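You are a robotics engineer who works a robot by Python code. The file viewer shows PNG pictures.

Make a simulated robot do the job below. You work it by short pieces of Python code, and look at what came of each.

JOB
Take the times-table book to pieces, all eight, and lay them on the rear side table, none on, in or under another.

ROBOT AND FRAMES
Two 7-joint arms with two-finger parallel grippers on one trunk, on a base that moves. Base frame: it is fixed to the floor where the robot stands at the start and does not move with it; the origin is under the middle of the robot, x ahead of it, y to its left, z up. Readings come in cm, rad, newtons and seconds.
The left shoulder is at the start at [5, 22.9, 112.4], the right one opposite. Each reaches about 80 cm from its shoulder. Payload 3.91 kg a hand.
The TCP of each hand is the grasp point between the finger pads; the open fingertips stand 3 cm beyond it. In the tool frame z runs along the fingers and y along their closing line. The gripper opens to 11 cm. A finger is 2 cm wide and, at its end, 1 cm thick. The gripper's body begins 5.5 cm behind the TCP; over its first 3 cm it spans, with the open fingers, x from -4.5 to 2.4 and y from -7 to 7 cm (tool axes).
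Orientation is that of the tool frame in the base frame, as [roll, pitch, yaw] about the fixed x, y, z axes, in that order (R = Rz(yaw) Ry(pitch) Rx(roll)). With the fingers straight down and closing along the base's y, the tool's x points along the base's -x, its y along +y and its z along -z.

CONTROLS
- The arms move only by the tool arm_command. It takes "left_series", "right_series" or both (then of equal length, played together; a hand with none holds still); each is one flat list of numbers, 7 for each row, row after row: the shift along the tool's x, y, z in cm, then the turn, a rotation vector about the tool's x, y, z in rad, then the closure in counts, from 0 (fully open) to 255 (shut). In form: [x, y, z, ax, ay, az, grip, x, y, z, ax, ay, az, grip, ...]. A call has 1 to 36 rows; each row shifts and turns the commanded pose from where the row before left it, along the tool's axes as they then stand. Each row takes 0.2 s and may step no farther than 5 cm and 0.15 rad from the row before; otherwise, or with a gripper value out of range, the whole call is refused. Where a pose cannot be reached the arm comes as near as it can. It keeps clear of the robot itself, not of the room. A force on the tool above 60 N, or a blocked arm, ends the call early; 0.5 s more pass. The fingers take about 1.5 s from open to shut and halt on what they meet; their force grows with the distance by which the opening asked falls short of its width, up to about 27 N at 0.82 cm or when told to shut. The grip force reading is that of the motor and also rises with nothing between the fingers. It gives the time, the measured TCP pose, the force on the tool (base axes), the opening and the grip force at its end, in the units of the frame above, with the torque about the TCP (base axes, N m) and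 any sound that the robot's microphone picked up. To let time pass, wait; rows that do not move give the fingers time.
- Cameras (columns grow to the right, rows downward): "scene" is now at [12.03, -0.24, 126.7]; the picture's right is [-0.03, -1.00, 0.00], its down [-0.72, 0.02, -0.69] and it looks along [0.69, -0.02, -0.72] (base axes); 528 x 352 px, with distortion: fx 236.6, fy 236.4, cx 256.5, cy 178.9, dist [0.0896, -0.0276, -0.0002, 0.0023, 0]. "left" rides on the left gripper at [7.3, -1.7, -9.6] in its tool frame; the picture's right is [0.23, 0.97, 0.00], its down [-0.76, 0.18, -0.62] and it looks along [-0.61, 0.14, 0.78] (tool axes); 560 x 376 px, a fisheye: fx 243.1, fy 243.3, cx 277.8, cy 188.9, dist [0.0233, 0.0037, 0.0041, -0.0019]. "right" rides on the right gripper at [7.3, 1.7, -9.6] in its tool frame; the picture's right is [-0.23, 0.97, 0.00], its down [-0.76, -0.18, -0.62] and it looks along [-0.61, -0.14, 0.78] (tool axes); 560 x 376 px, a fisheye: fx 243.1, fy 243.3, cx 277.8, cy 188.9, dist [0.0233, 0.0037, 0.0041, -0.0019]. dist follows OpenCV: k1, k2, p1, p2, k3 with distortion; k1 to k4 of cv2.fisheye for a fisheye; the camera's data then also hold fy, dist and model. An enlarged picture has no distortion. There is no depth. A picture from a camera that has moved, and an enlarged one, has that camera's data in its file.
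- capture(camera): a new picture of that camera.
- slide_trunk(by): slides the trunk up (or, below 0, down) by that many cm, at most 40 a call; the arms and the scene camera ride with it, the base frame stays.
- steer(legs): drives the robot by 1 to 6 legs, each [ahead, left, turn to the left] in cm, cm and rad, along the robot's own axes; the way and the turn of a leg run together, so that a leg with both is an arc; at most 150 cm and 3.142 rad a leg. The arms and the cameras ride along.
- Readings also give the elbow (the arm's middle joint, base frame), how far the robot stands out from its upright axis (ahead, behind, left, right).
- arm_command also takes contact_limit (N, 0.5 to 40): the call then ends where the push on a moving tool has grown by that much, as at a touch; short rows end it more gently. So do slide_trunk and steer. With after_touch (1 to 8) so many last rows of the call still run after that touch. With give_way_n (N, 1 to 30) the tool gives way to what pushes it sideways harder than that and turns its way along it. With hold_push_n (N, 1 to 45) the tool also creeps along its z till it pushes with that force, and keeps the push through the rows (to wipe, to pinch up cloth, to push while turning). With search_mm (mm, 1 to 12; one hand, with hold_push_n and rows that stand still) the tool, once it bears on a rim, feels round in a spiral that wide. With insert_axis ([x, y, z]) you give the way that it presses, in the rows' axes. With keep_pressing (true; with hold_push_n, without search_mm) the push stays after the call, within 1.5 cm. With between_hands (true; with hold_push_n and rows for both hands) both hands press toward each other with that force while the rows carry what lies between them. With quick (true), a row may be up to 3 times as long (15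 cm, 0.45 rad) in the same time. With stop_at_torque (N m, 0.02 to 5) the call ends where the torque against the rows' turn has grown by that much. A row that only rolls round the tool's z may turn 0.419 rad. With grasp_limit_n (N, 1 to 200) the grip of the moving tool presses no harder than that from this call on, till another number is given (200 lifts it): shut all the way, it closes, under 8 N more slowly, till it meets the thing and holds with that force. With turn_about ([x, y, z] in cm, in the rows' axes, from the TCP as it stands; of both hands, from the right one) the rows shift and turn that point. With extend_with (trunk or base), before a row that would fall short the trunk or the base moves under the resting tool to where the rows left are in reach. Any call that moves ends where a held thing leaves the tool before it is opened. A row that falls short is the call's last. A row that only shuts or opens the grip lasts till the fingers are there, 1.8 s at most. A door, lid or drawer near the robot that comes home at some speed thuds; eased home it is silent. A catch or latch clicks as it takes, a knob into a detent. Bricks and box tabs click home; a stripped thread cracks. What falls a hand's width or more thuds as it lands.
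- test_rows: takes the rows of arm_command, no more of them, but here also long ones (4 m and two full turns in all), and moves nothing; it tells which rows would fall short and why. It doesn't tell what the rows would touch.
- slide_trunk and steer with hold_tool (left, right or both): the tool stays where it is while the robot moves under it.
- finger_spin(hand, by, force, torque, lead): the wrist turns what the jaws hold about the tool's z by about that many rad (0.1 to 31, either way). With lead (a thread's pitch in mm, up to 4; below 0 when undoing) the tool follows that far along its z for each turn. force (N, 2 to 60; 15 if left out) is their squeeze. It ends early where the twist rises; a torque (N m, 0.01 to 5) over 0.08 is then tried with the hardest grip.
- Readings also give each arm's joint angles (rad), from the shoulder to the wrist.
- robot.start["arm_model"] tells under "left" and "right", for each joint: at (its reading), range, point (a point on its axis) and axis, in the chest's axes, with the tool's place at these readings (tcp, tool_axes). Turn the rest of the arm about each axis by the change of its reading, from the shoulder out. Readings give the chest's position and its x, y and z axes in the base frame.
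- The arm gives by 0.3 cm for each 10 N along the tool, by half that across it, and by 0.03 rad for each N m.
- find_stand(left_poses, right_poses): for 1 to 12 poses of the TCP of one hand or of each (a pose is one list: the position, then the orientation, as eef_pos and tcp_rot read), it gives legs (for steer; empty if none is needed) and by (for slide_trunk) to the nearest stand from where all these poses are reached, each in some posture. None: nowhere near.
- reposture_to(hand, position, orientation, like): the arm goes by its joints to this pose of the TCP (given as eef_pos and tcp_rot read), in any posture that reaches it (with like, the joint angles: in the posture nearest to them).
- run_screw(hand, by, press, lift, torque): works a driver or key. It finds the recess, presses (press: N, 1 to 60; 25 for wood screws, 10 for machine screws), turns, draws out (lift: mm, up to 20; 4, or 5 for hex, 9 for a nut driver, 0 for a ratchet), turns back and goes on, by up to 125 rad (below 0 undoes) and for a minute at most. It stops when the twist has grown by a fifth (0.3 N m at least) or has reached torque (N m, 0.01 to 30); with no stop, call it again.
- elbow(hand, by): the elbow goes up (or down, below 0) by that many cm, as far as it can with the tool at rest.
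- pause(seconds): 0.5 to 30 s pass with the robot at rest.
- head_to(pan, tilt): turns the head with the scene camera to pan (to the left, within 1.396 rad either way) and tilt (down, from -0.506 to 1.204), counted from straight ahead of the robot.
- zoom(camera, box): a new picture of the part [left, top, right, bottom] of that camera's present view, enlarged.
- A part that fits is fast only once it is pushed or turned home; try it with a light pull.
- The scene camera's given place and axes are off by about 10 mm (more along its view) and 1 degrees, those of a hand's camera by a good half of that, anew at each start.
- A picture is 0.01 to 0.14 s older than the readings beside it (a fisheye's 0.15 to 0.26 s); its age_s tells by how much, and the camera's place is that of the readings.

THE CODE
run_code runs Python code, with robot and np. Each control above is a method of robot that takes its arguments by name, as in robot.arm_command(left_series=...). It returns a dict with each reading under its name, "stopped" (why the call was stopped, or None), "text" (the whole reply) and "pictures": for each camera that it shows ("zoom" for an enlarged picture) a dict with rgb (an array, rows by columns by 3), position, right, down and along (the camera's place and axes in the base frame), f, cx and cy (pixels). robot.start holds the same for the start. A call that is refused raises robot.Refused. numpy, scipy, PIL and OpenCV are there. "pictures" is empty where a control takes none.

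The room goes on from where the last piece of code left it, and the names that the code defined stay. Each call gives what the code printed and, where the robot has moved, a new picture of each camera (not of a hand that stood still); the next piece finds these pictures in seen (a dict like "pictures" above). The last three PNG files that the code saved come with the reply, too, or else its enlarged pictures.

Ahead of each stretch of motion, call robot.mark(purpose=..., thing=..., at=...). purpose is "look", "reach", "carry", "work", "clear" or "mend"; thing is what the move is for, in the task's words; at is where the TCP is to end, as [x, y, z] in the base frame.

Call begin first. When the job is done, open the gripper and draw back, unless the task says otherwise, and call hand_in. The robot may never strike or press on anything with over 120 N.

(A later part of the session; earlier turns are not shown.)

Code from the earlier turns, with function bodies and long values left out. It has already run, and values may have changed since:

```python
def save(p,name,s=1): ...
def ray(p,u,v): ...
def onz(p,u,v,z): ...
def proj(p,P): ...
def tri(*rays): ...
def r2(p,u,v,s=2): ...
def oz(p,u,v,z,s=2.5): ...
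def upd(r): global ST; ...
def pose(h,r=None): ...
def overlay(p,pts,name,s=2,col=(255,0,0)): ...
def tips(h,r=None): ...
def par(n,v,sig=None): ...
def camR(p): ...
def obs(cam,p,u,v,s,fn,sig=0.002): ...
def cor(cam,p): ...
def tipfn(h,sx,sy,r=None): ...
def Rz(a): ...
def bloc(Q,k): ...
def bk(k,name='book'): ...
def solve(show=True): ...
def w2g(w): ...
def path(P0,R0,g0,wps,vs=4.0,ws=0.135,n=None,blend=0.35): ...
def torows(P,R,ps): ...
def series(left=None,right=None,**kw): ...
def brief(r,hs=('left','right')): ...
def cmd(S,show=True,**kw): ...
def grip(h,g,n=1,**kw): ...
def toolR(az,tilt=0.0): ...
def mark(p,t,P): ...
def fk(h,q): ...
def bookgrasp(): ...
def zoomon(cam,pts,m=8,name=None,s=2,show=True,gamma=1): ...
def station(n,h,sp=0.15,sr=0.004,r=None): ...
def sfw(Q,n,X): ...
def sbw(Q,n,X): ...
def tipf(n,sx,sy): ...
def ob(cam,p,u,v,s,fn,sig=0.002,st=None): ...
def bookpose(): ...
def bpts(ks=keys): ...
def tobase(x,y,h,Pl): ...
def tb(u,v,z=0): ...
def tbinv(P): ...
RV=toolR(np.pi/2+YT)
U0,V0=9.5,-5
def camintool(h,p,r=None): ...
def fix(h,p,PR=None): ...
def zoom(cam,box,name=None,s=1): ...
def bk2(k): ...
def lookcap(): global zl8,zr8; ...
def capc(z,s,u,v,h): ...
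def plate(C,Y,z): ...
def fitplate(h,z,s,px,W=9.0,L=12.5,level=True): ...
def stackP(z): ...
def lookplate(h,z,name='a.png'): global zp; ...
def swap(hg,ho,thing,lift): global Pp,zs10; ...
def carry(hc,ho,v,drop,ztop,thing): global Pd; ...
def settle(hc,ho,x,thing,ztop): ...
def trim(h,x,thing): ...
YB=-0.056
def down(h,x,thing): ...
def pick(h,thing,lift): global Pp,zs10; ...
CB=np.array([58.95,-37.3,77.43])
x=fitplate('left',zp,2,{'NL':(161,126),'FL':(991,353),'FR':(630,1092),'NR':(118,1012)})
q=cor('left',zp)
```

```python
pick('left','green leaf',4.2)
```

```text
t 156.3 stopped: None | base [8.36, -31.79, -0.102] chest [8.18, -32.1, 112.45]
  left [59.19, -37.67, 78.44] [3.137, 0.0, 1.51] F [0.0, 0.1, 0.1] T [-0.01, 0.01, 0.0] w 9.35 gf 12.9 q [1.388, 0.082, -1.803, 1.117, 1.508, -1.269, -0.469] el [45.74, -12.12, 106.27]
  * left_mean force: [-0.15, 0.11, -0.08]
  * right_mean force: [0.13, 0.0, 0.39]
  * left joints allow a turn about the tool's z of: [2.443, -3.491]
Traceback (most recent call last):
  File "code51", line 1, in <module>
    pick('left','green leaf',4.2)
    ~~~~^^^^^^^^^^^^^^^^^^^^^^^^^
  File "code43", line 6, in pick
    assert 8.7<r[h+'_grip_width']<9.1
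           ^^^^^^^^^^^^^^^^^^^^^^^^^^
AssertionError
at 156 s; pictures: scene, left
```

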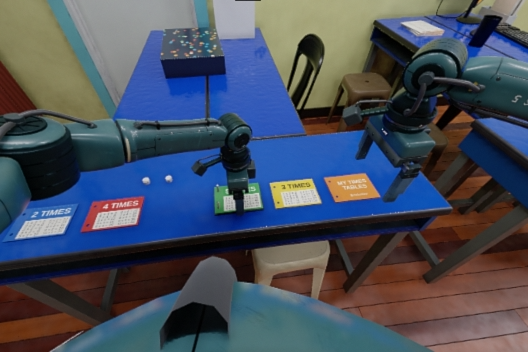

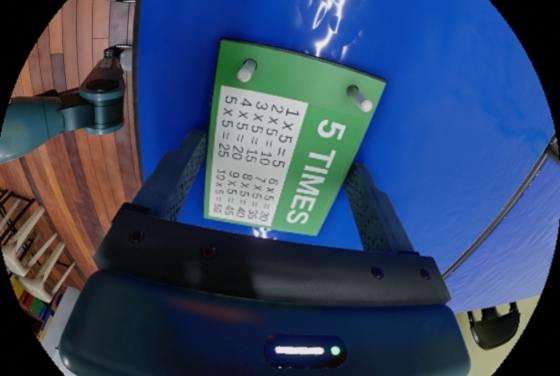

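```python
P,R=pose('left'); mark('mend','green leaf',P+[0,0,0.15]); g=int(w2g(10.0))
r=cmd({'left_series':[0,0,0,0,0,0,g, 0,0,-0.21,0,0,0,g]})
lookplate('left',75.8)
```

```text
t 157.6 stopped: None | base [8.36, -31.79, -0.102] chest [8.18, -32.1, 112.45]
  left [59.11, -37.68, 78.61] [3.137, 0.0, 1.51] F [-0.5, 0.3, -0.6] T [-0.01, -0.02, 0.01] w 10.05 gf 0.0 q [1.391, 0.084, -1.801, 1.121, 1.508, -1.272, -0.468] el [46.02, -12.24, 106.59]
  * left joints allow a turn about the tool's z of: [2.443, -3.491]
NL FL FR NR [array([158.,  81.]), array([1013.,  313.]), array([ 643., 1082.]), array([ 119., 1002.])]
at 158 s; pictures: scene, left, a.png
```

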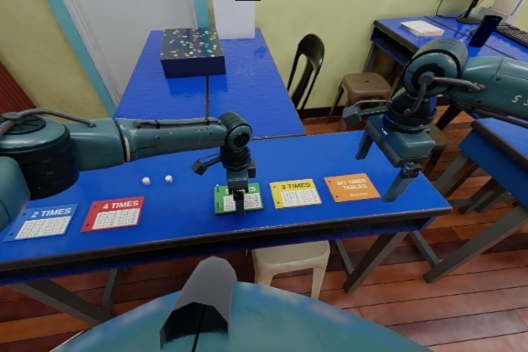

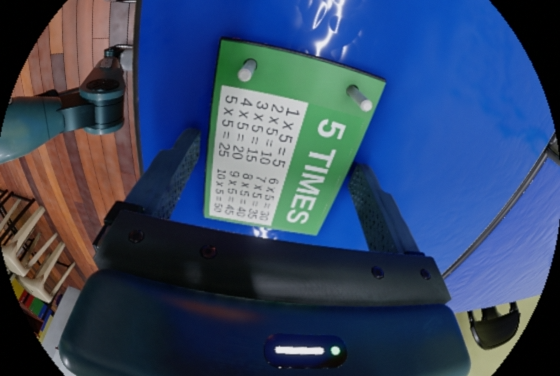

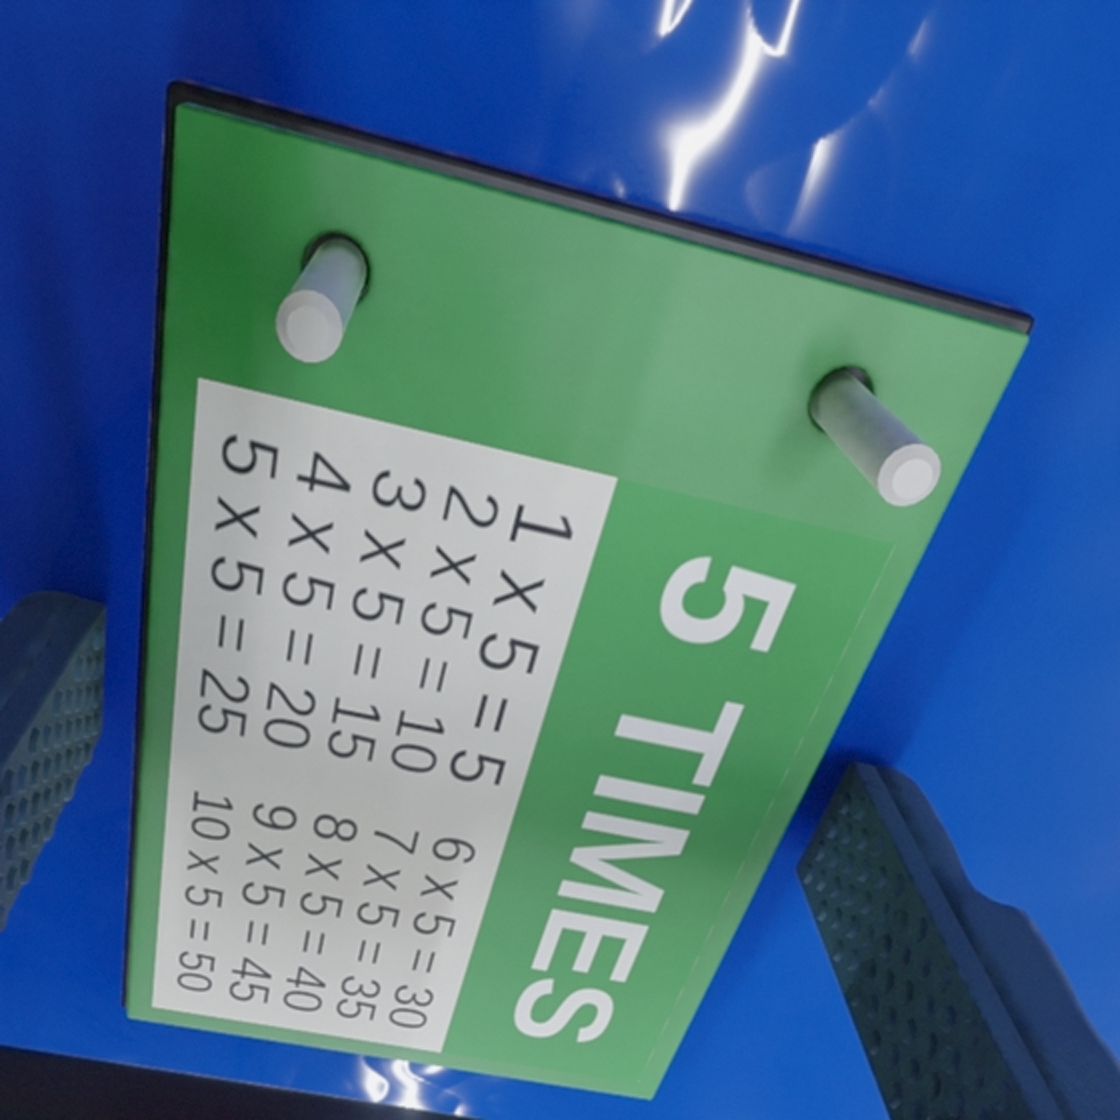

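```python
x=fitplate('left',zp,2,{'NL':(176,106),'FL':(1030,339),'FR':(653,1099),'NR':(126,1018)})
d=x[2]-(pose('left')[0][2]-3)
if 0.12<d<0.27: pick('left','green leaf',4.2)
```

```text
plate [ 59.145 -37.488  75.953  -0.059  -0.001  -0.   ] res 1.6 tips below top 0.343 offset uv [0.025 0.194]
at 158 s; pictures: none, as the robot has not moved
```

```python
P,R=pose('left'); mark('mend','green leaf',P+[0,0,0.13])
r=cmd({'left_series':[0,0,-0.14,0,0,0,g]})
lookplate('left',75.8)
```

```text
t 158.2 stopped: None | base [8.36, -31.79, -0.102] chest [8.18, -32.1, 112.45]
  left [59.16, -37.49, 78.82] [3.137, 0.0, 1.512] F [0.0, 0.1, 0.0] T [0.03, 0.0, -0.01] w 10.05 gf 0.0 q [1.395, 0.089, -1.799, 1.126, 1.51, -1.274, -0.466] el [46.12, -11.93, 106.62]
  * left joints allow a turn about the tool's z of: [2.443, -3.491]
NL FL FR NR [array([160., 110.]), array([993., 335.]), array([ 635., 1086.]), array([ 119., 1006.])]
at 158 s; pictures: scene, a.png
```

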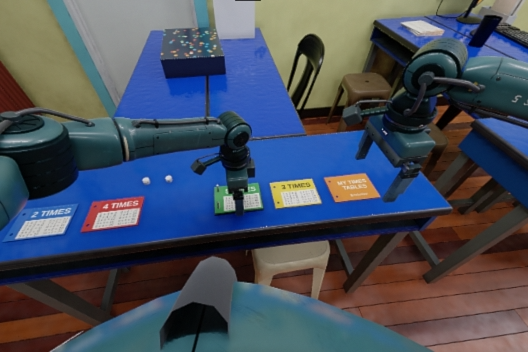

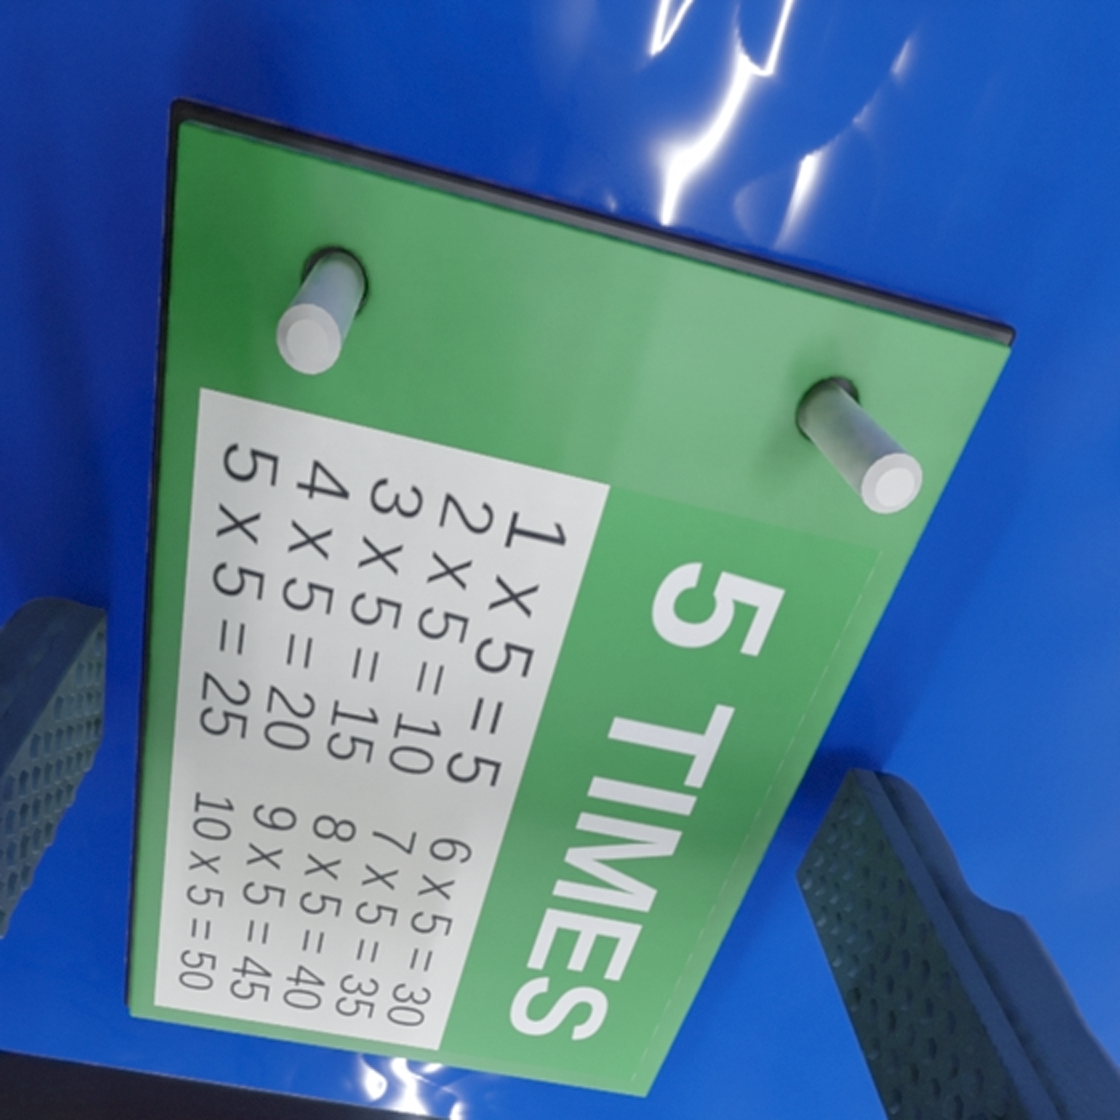

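```python
x=fitplate('left',zp,2,{'NL':(179,125),'FL':(1012,351),'FR':(648,1096),'NR':(130,1016)})
d=x[2]-(pose('left')[0][2]-3)
if 0.10<d<0.28: pick('left','green leaf',4.2)
```

```text
plate [ 59.169 -37.41   75.891  -0.056   0.     -0.   ] res 1.7 tips below top 0.071 offset uv [0.004 0.08 ]
at 158 s; pictures: none, as the robot has not moved
```

```python
P,R=pose('left'); mark('mend','green leaf',P+[0,0,-0.15])
r=cmd({'left_series':[0,0,0.16,0,0,0,g]})
lookplate('left',75.8)
```

```text
t 158.7 stopped: None | base [8.36, -31.79, -0.102] chest [8.18, -32.1, 112.45]
  left [59.13, -37.6, 78.57] [3.137, 0.0, 1.51] F [-0.3, 0.5, 0.1] T [0.02, -0.01, 0.05] w 10.05 gf 0.0 q [1.391, 0.086, -1.801, 1.122, 1.508, -1.272, -0.468] el [46.0, -12.08, 106.73]
  * left joints allow a turn about the tool's z of: [2.443, -3.491]
NL FL FR NR [array([148.,  93.]), array([997., 322.]), array([ 631., 1082.]), array([ 111., 1002.])]
at 159 s; pictures: scene, a.png
```

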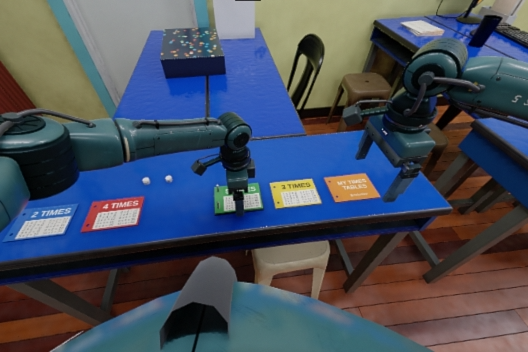

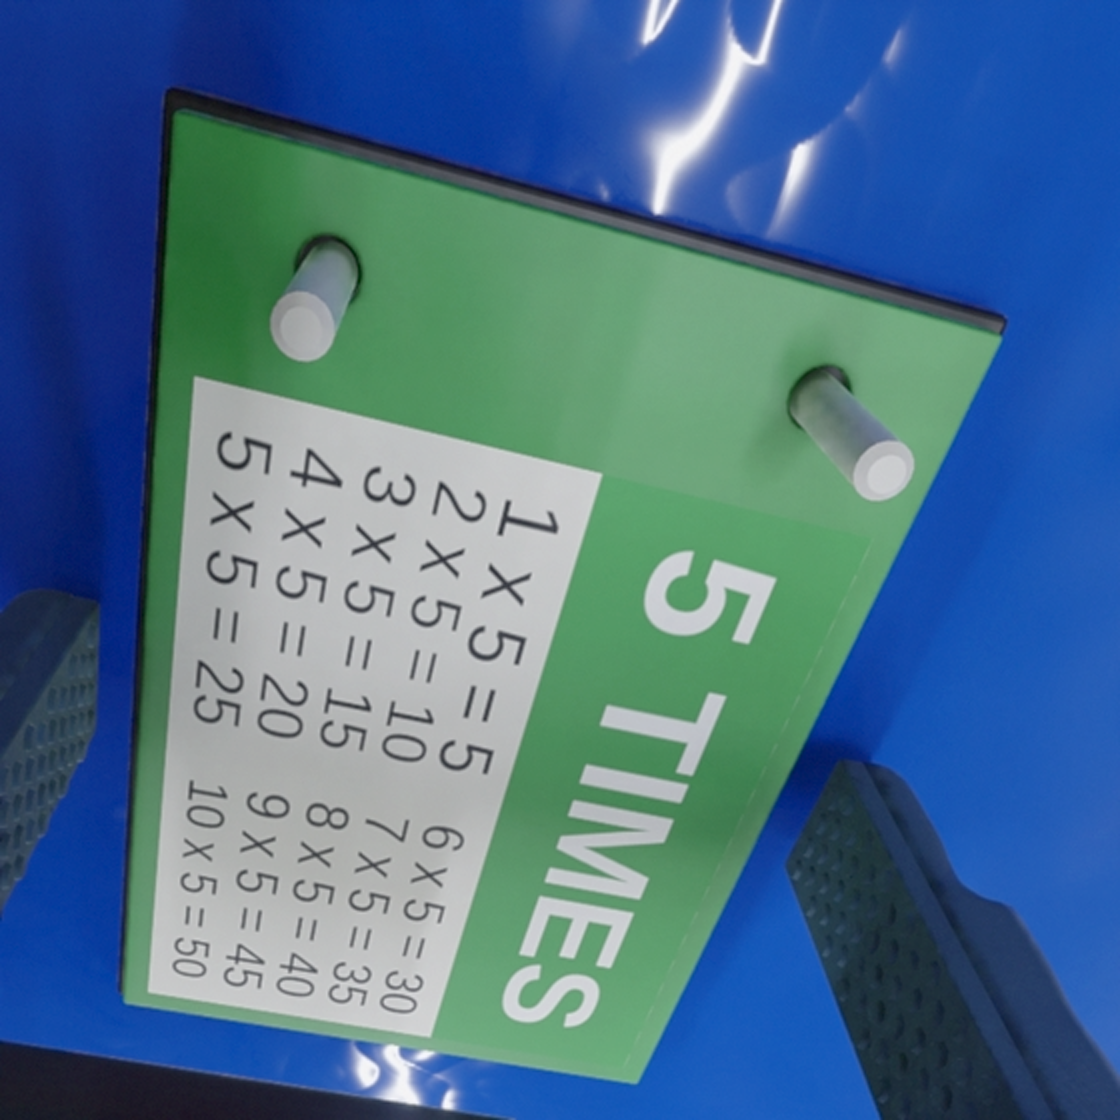

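```python
x=fitplate('left',zp,2,{'NL':(173,113),'FL':(1003,338),'FR':(638,1082),'NR':(123,1002)})
d=x[2]-(pose('left')[0][2]-3)
if 0.08<d<0.29: pick('left','green leaf',4.2)
```

```text
plate [ 59.145 -37.465  75.615  -0.059   0.001  -0.   ] res 0.9 tips below top 0.045 offset uv [0.007 0.136]
at 159 s; pictures: none, as the robot has not moved
```

```python
P,R=pose('left'); mark('mend','green leaf',P+[0,0,-0.1])
r=cmd({'left_series':[0,0,0.11,0,0,0,g]})
lookplate('left',75.8)
```

```text
t 159.2 stopped: None | base [8.36, -31.79, -0.102] chest [8.18, -32.1, 112.45]
  left [59.14, -37.59, 78.57] [3.137, 0.0, 1.51] F [-0.5, -0.3, 1.1] T [0.0, 0.0, 0.01] w 10.05 gf 0.0 q [1.388, 0.086, -1.801, 1.119, 1.506, -1.271, -0.468] el [46.0, -12.0, 106.26]
  * left joints allow a turn about the tool's z of: [2.443, -3.491]
NL FL FR NR [array([157., 101.]), array([996., 327.]), array([ 635., 1078.]), array([121., 999.])]
at 159 s; pictures: scene, a.png
```

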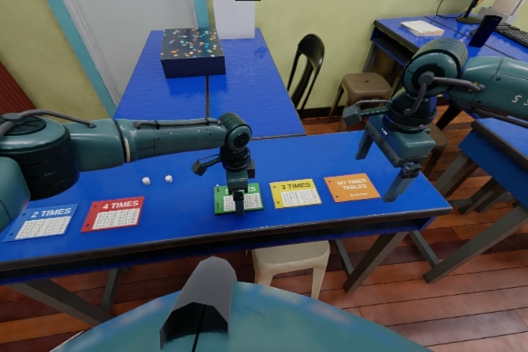

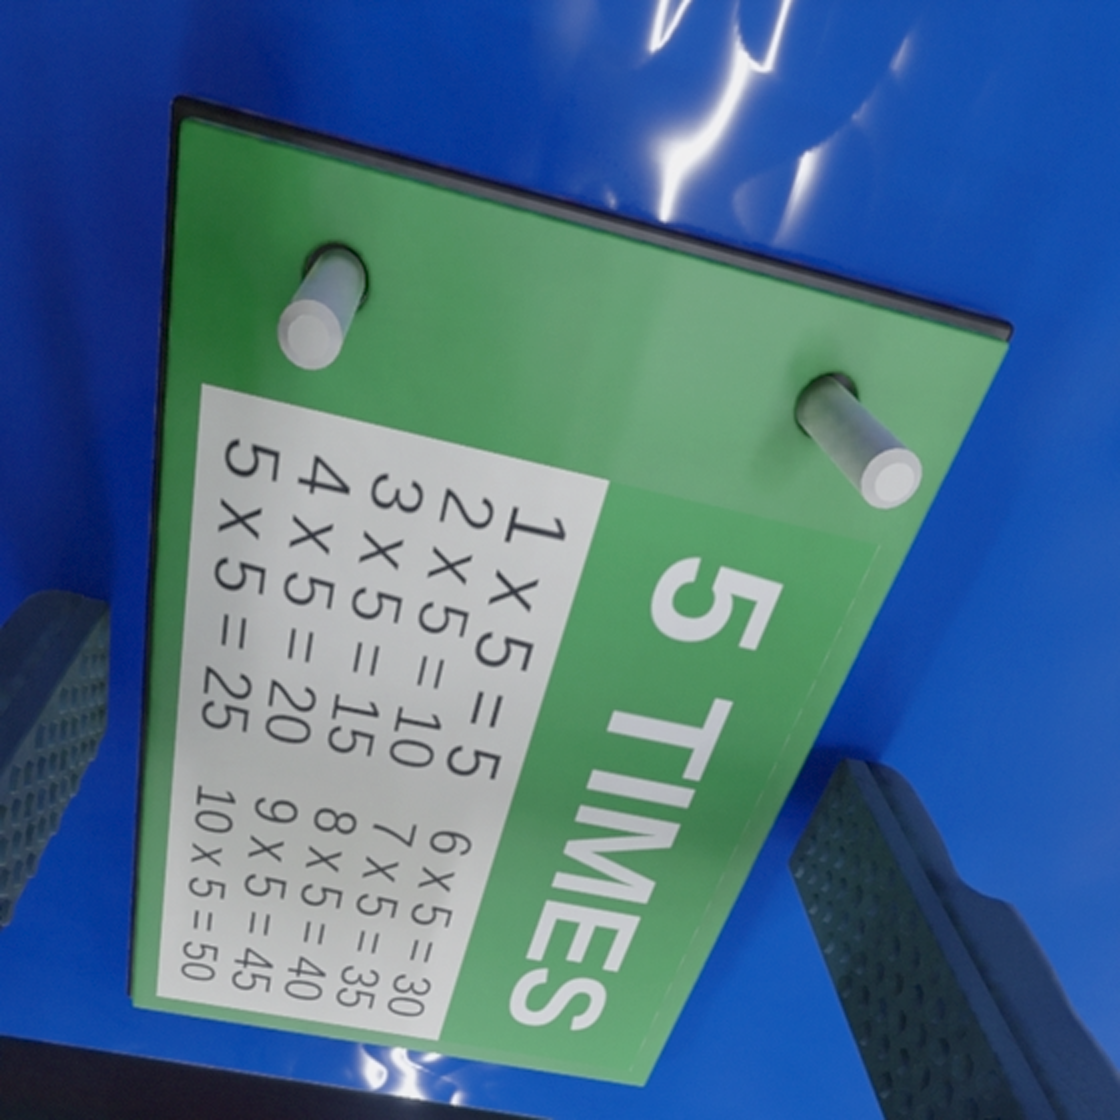

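```python
x=fitplate('left',zp,2,{'NL':(181,121),'FL':(1009,346),'FR':(645,1086),'NR':(132,1006)})
d=x[2]-(pose('left')[0][2]-3)
if 0.08<d<0.30: pick('left','green leaf',4.2)
```

```text
plate [ 59.163 -37.461  75.778  -0.059  -0.001  -0.001] res 1.4 tips below top 0.208 offset uv [0.016 0.13 ]
t 160.4 stopped: None | base [8.36, -31.79, -0.102] chest [8.18, -32.1, 112.45]
  left [59.13, -37.64, 78.6] [3.137, 0.0, 1.51] F [0.4, -0.3, -0.3] T [-0.04, -0.02, 0.0] w 8.91 gf 15.7 q [1.388, 0.086, -1.799, 1.119, 1.506, -1.271, -0.469] el [46.0, -12.0, 106.26]
  * left_mean force: [-0.01, -0.05, 0.13]
  * right_mean force: [0.01, -0.06, 0.15]
  * left joints allow a turn about the tool's z of: [2.443, -3.491]
t 162.8 stopped: None | base [8.36, -31.79, -0.102] chest [8.18, -32.1, 112.48]
  left [59.17, -37.6, 82.72] [3.139, 0.002, 1.51] F [-0.5, 0.1, 1.0] T [-0.01, 0.01, 0.01] w 8.91 gf 15.2 q [1.47, 0.112, -1.78, 1.187, 1.557, -1.326, -0.447] el [46.02, -11.26, 108.95]
  * left joints allow a turn about the tool's z of: [2.443, -3.316]
at 163 s; pictures: scene, left, b.png
```

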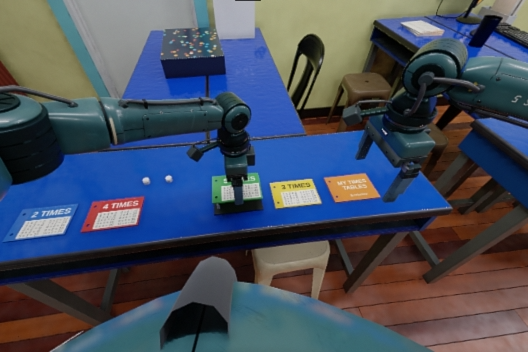

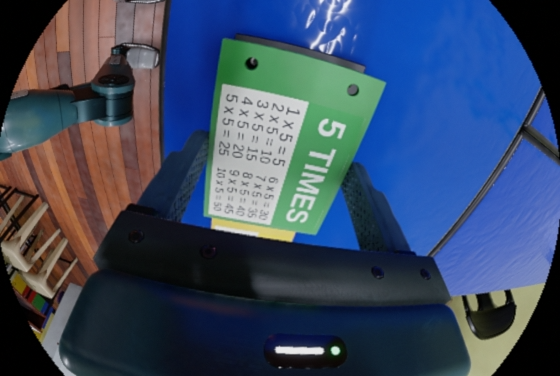

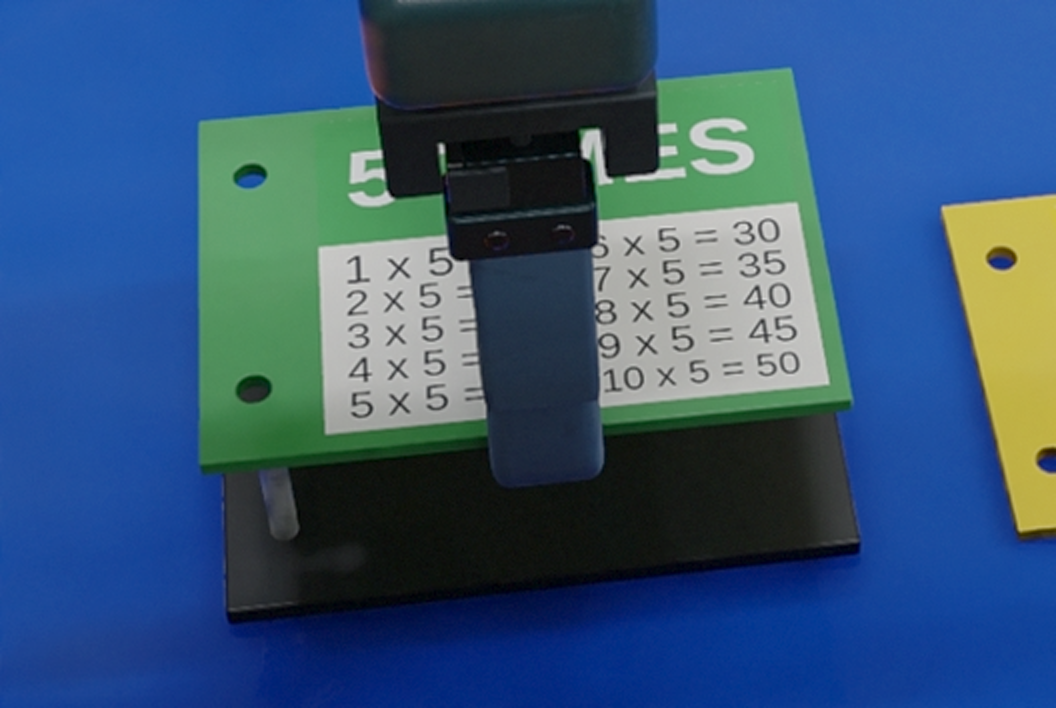

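```python
carry('left',None,10.6,0.42,None,'green leaf')
settle('left',None,None,'green leaf',None)
zs10=zoomon('scene',plate(tb(U0,-5),YB,79)+plate(tb(U0,26),YB,75),3,'b.png',s=2,gamma=0.7,show=False)
```

```text
every row is in reach
t 164.9 stopped: None | base [8.36, -31.79, -0.102] chest [8.25, -32.12, 112.76]
  left [59.77, -21.71, 78.9] [-3.137, 0.0, 1.517] F [0.1, -0.1, 0.6] T [0.03, 0.0, 0.01] w 8.91 gf 15.9 q [1.422, 0.536, -1.829, 1.45, 1.48, -1.229, -0.578] el [43.94, 1.66, 108.03]
  * left joints allow a turn about the tool's z of: [2.269, -3.491]
t 166.3 stopped: None | base [8.36, -31.79, -0.102] chest [8.24, -32.12, 112.77]
  left [59.69, -21.77, 78.0] [3.141, 0.0, 1.517] F [0.6, -0.3, 2.3] T [0.01, 0.08, -0.03] w 8.91 gf 15.9 q [1.407, 0.534, -1.834, 1.445, 1.466, -1.211, -0.574] el [43.97, 1.64, 107.78]
  * left joints allow a turn about the tool's z of: [2.443, -3.491]
at 166 s; pictures: scene, left, b.png
```

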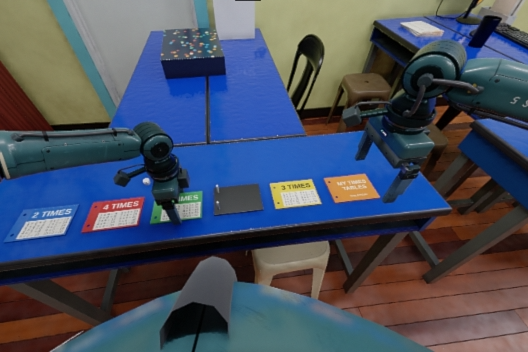

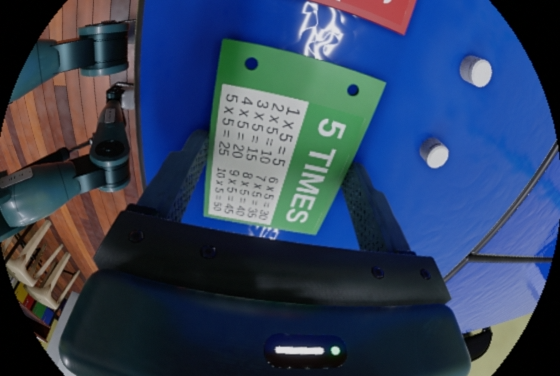

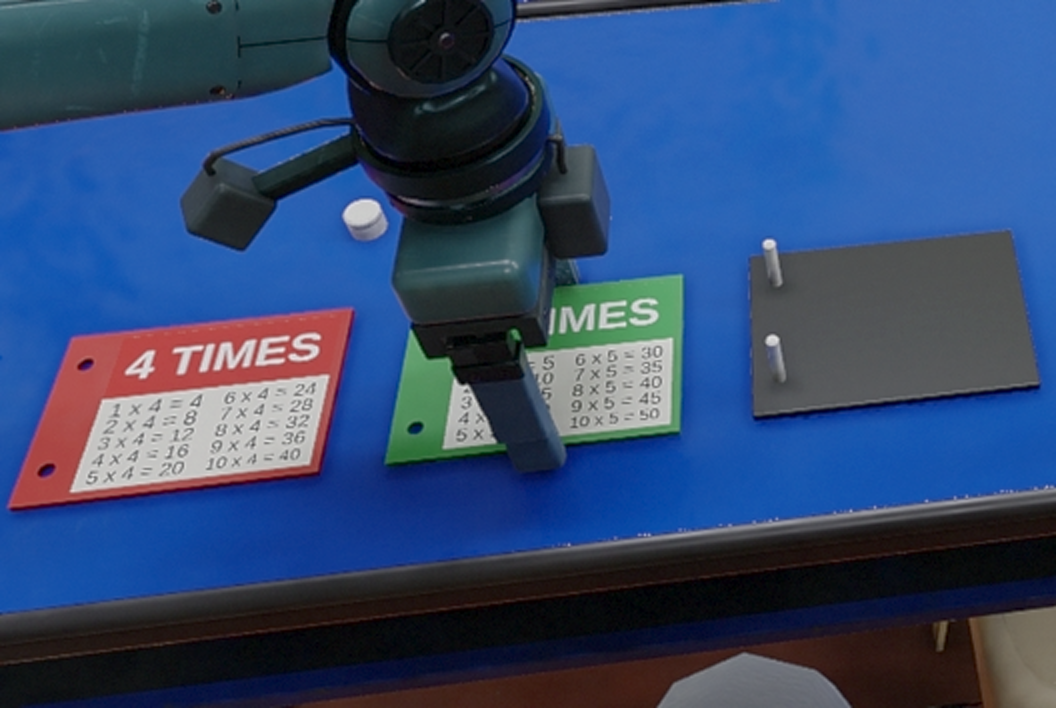

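```python
PL,_=pose('left'); Pend=np.array([52,-19,101.])
mark('clear','green leaf',Pend)
r=grip('left',0)
r=cmd(series(left=[(PL+[0,0,4],RV,0,1.8),(Pend,RV,0,3.5)]))
SF=robot.capture(camera='scene')['pictures']['scene']; save(SF,'a.png',3)
zoom('scene',[0,150,220,270],'b.png',2); zoom('scene',[195,140,415,260],'c.png',2)
```

```text
t 167.1 stopped: None | base [8.36, -31.79, -0.102] chest [8.24, -32.12, 112.76]
  left [59.7, -21.79, 77.99] [-3.14, 0.0, 1.517] F [0.7, -0.3, 3.6] T [0.03, 0.15, 0.02] w 11.01 gf 0.1 q [1.407, 0.532, -1.833, 1.443, 1.466, -1.213, -0.576] el [43.84, 1.55, 107.39]
  * left_mean force: [1.1, 0.34, 2.29]
  * right_mean force: [0.15, -0.07, -0.28]
  * left joints allow a turn about the tool's z of: [2.443, -3.491]
t 169.6 stopped: None | base [8.36, -31.79, -0.102] chest [8.28, -32.12, 112.67]
  left [51.98, -19.0, 101.05] [3.141, 0.0, 1.519] F [0.4, 1.6, 0.0] T [0.01, 0.0, 0.02] w 11.02 gf 0.1 q [1.84, 0.792, -1.66, 1.922, 1.78, -1.602, -0.4] el [39.69, 8.38, 118.66]
  * left joints allow a turn about the tool's z of: [2.618, -3.491]
at 170 s; pictures: scene, left, a.png, b.png, c.png
```

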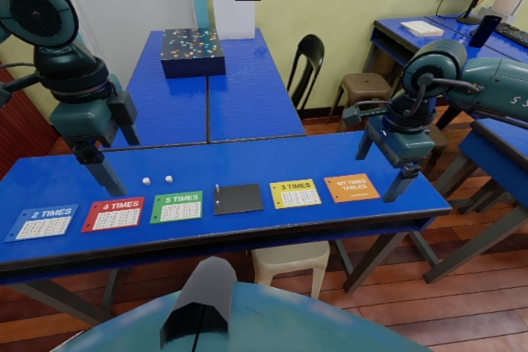

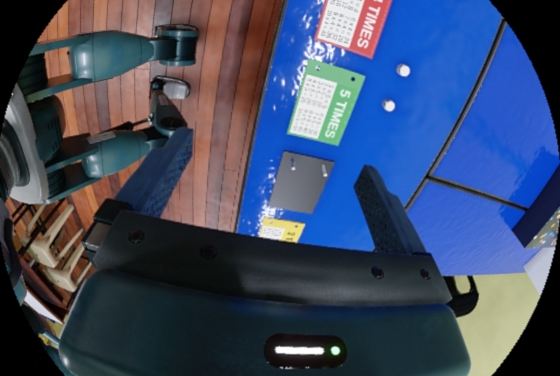

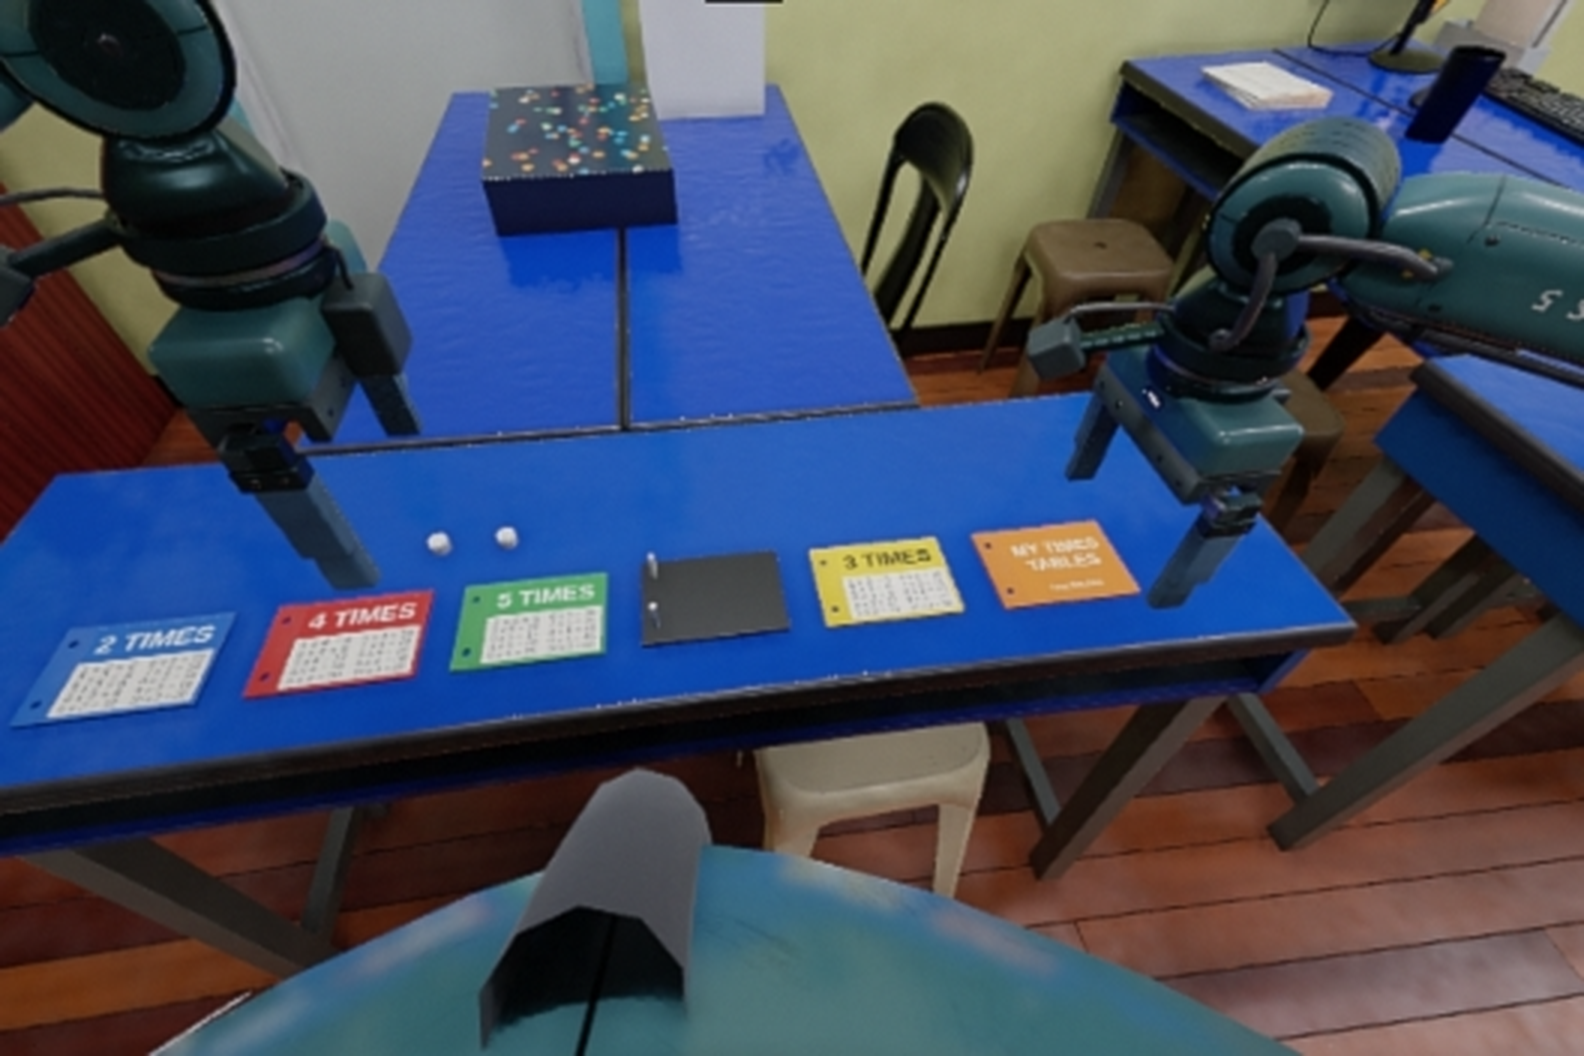

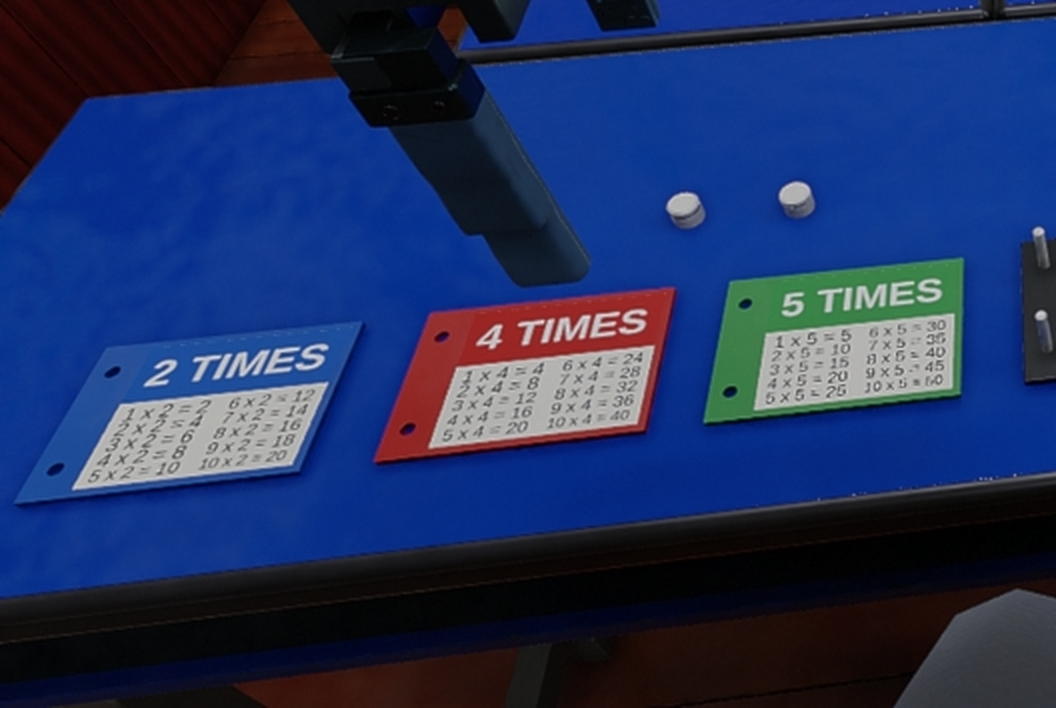

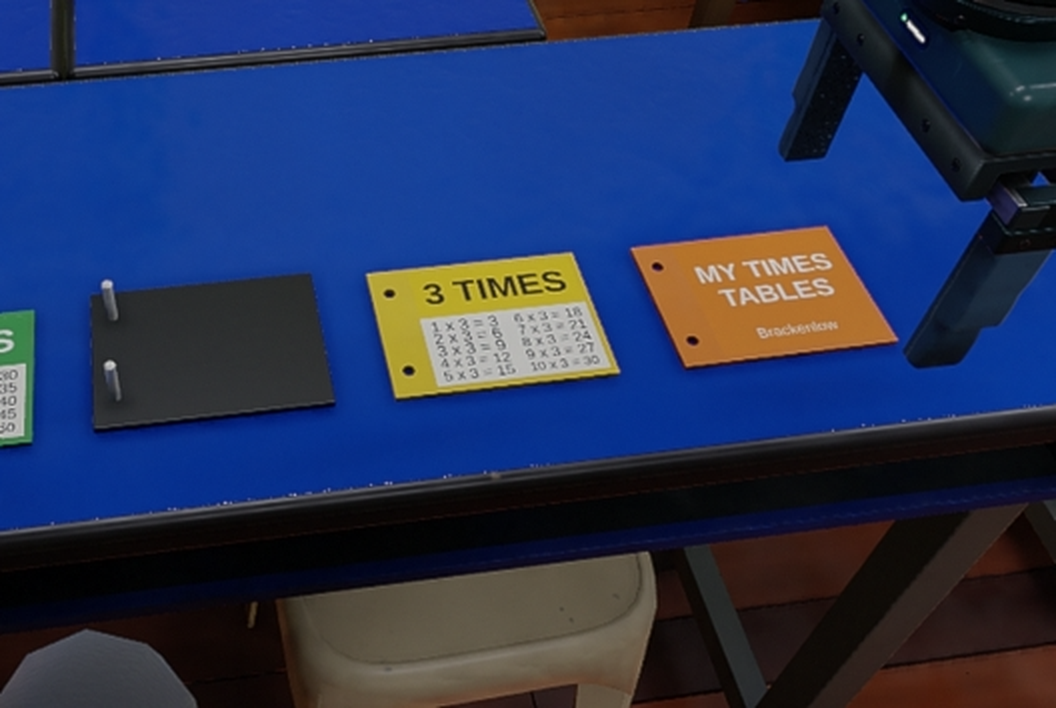

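Request:
hand_in()

```text
Handed in.
```

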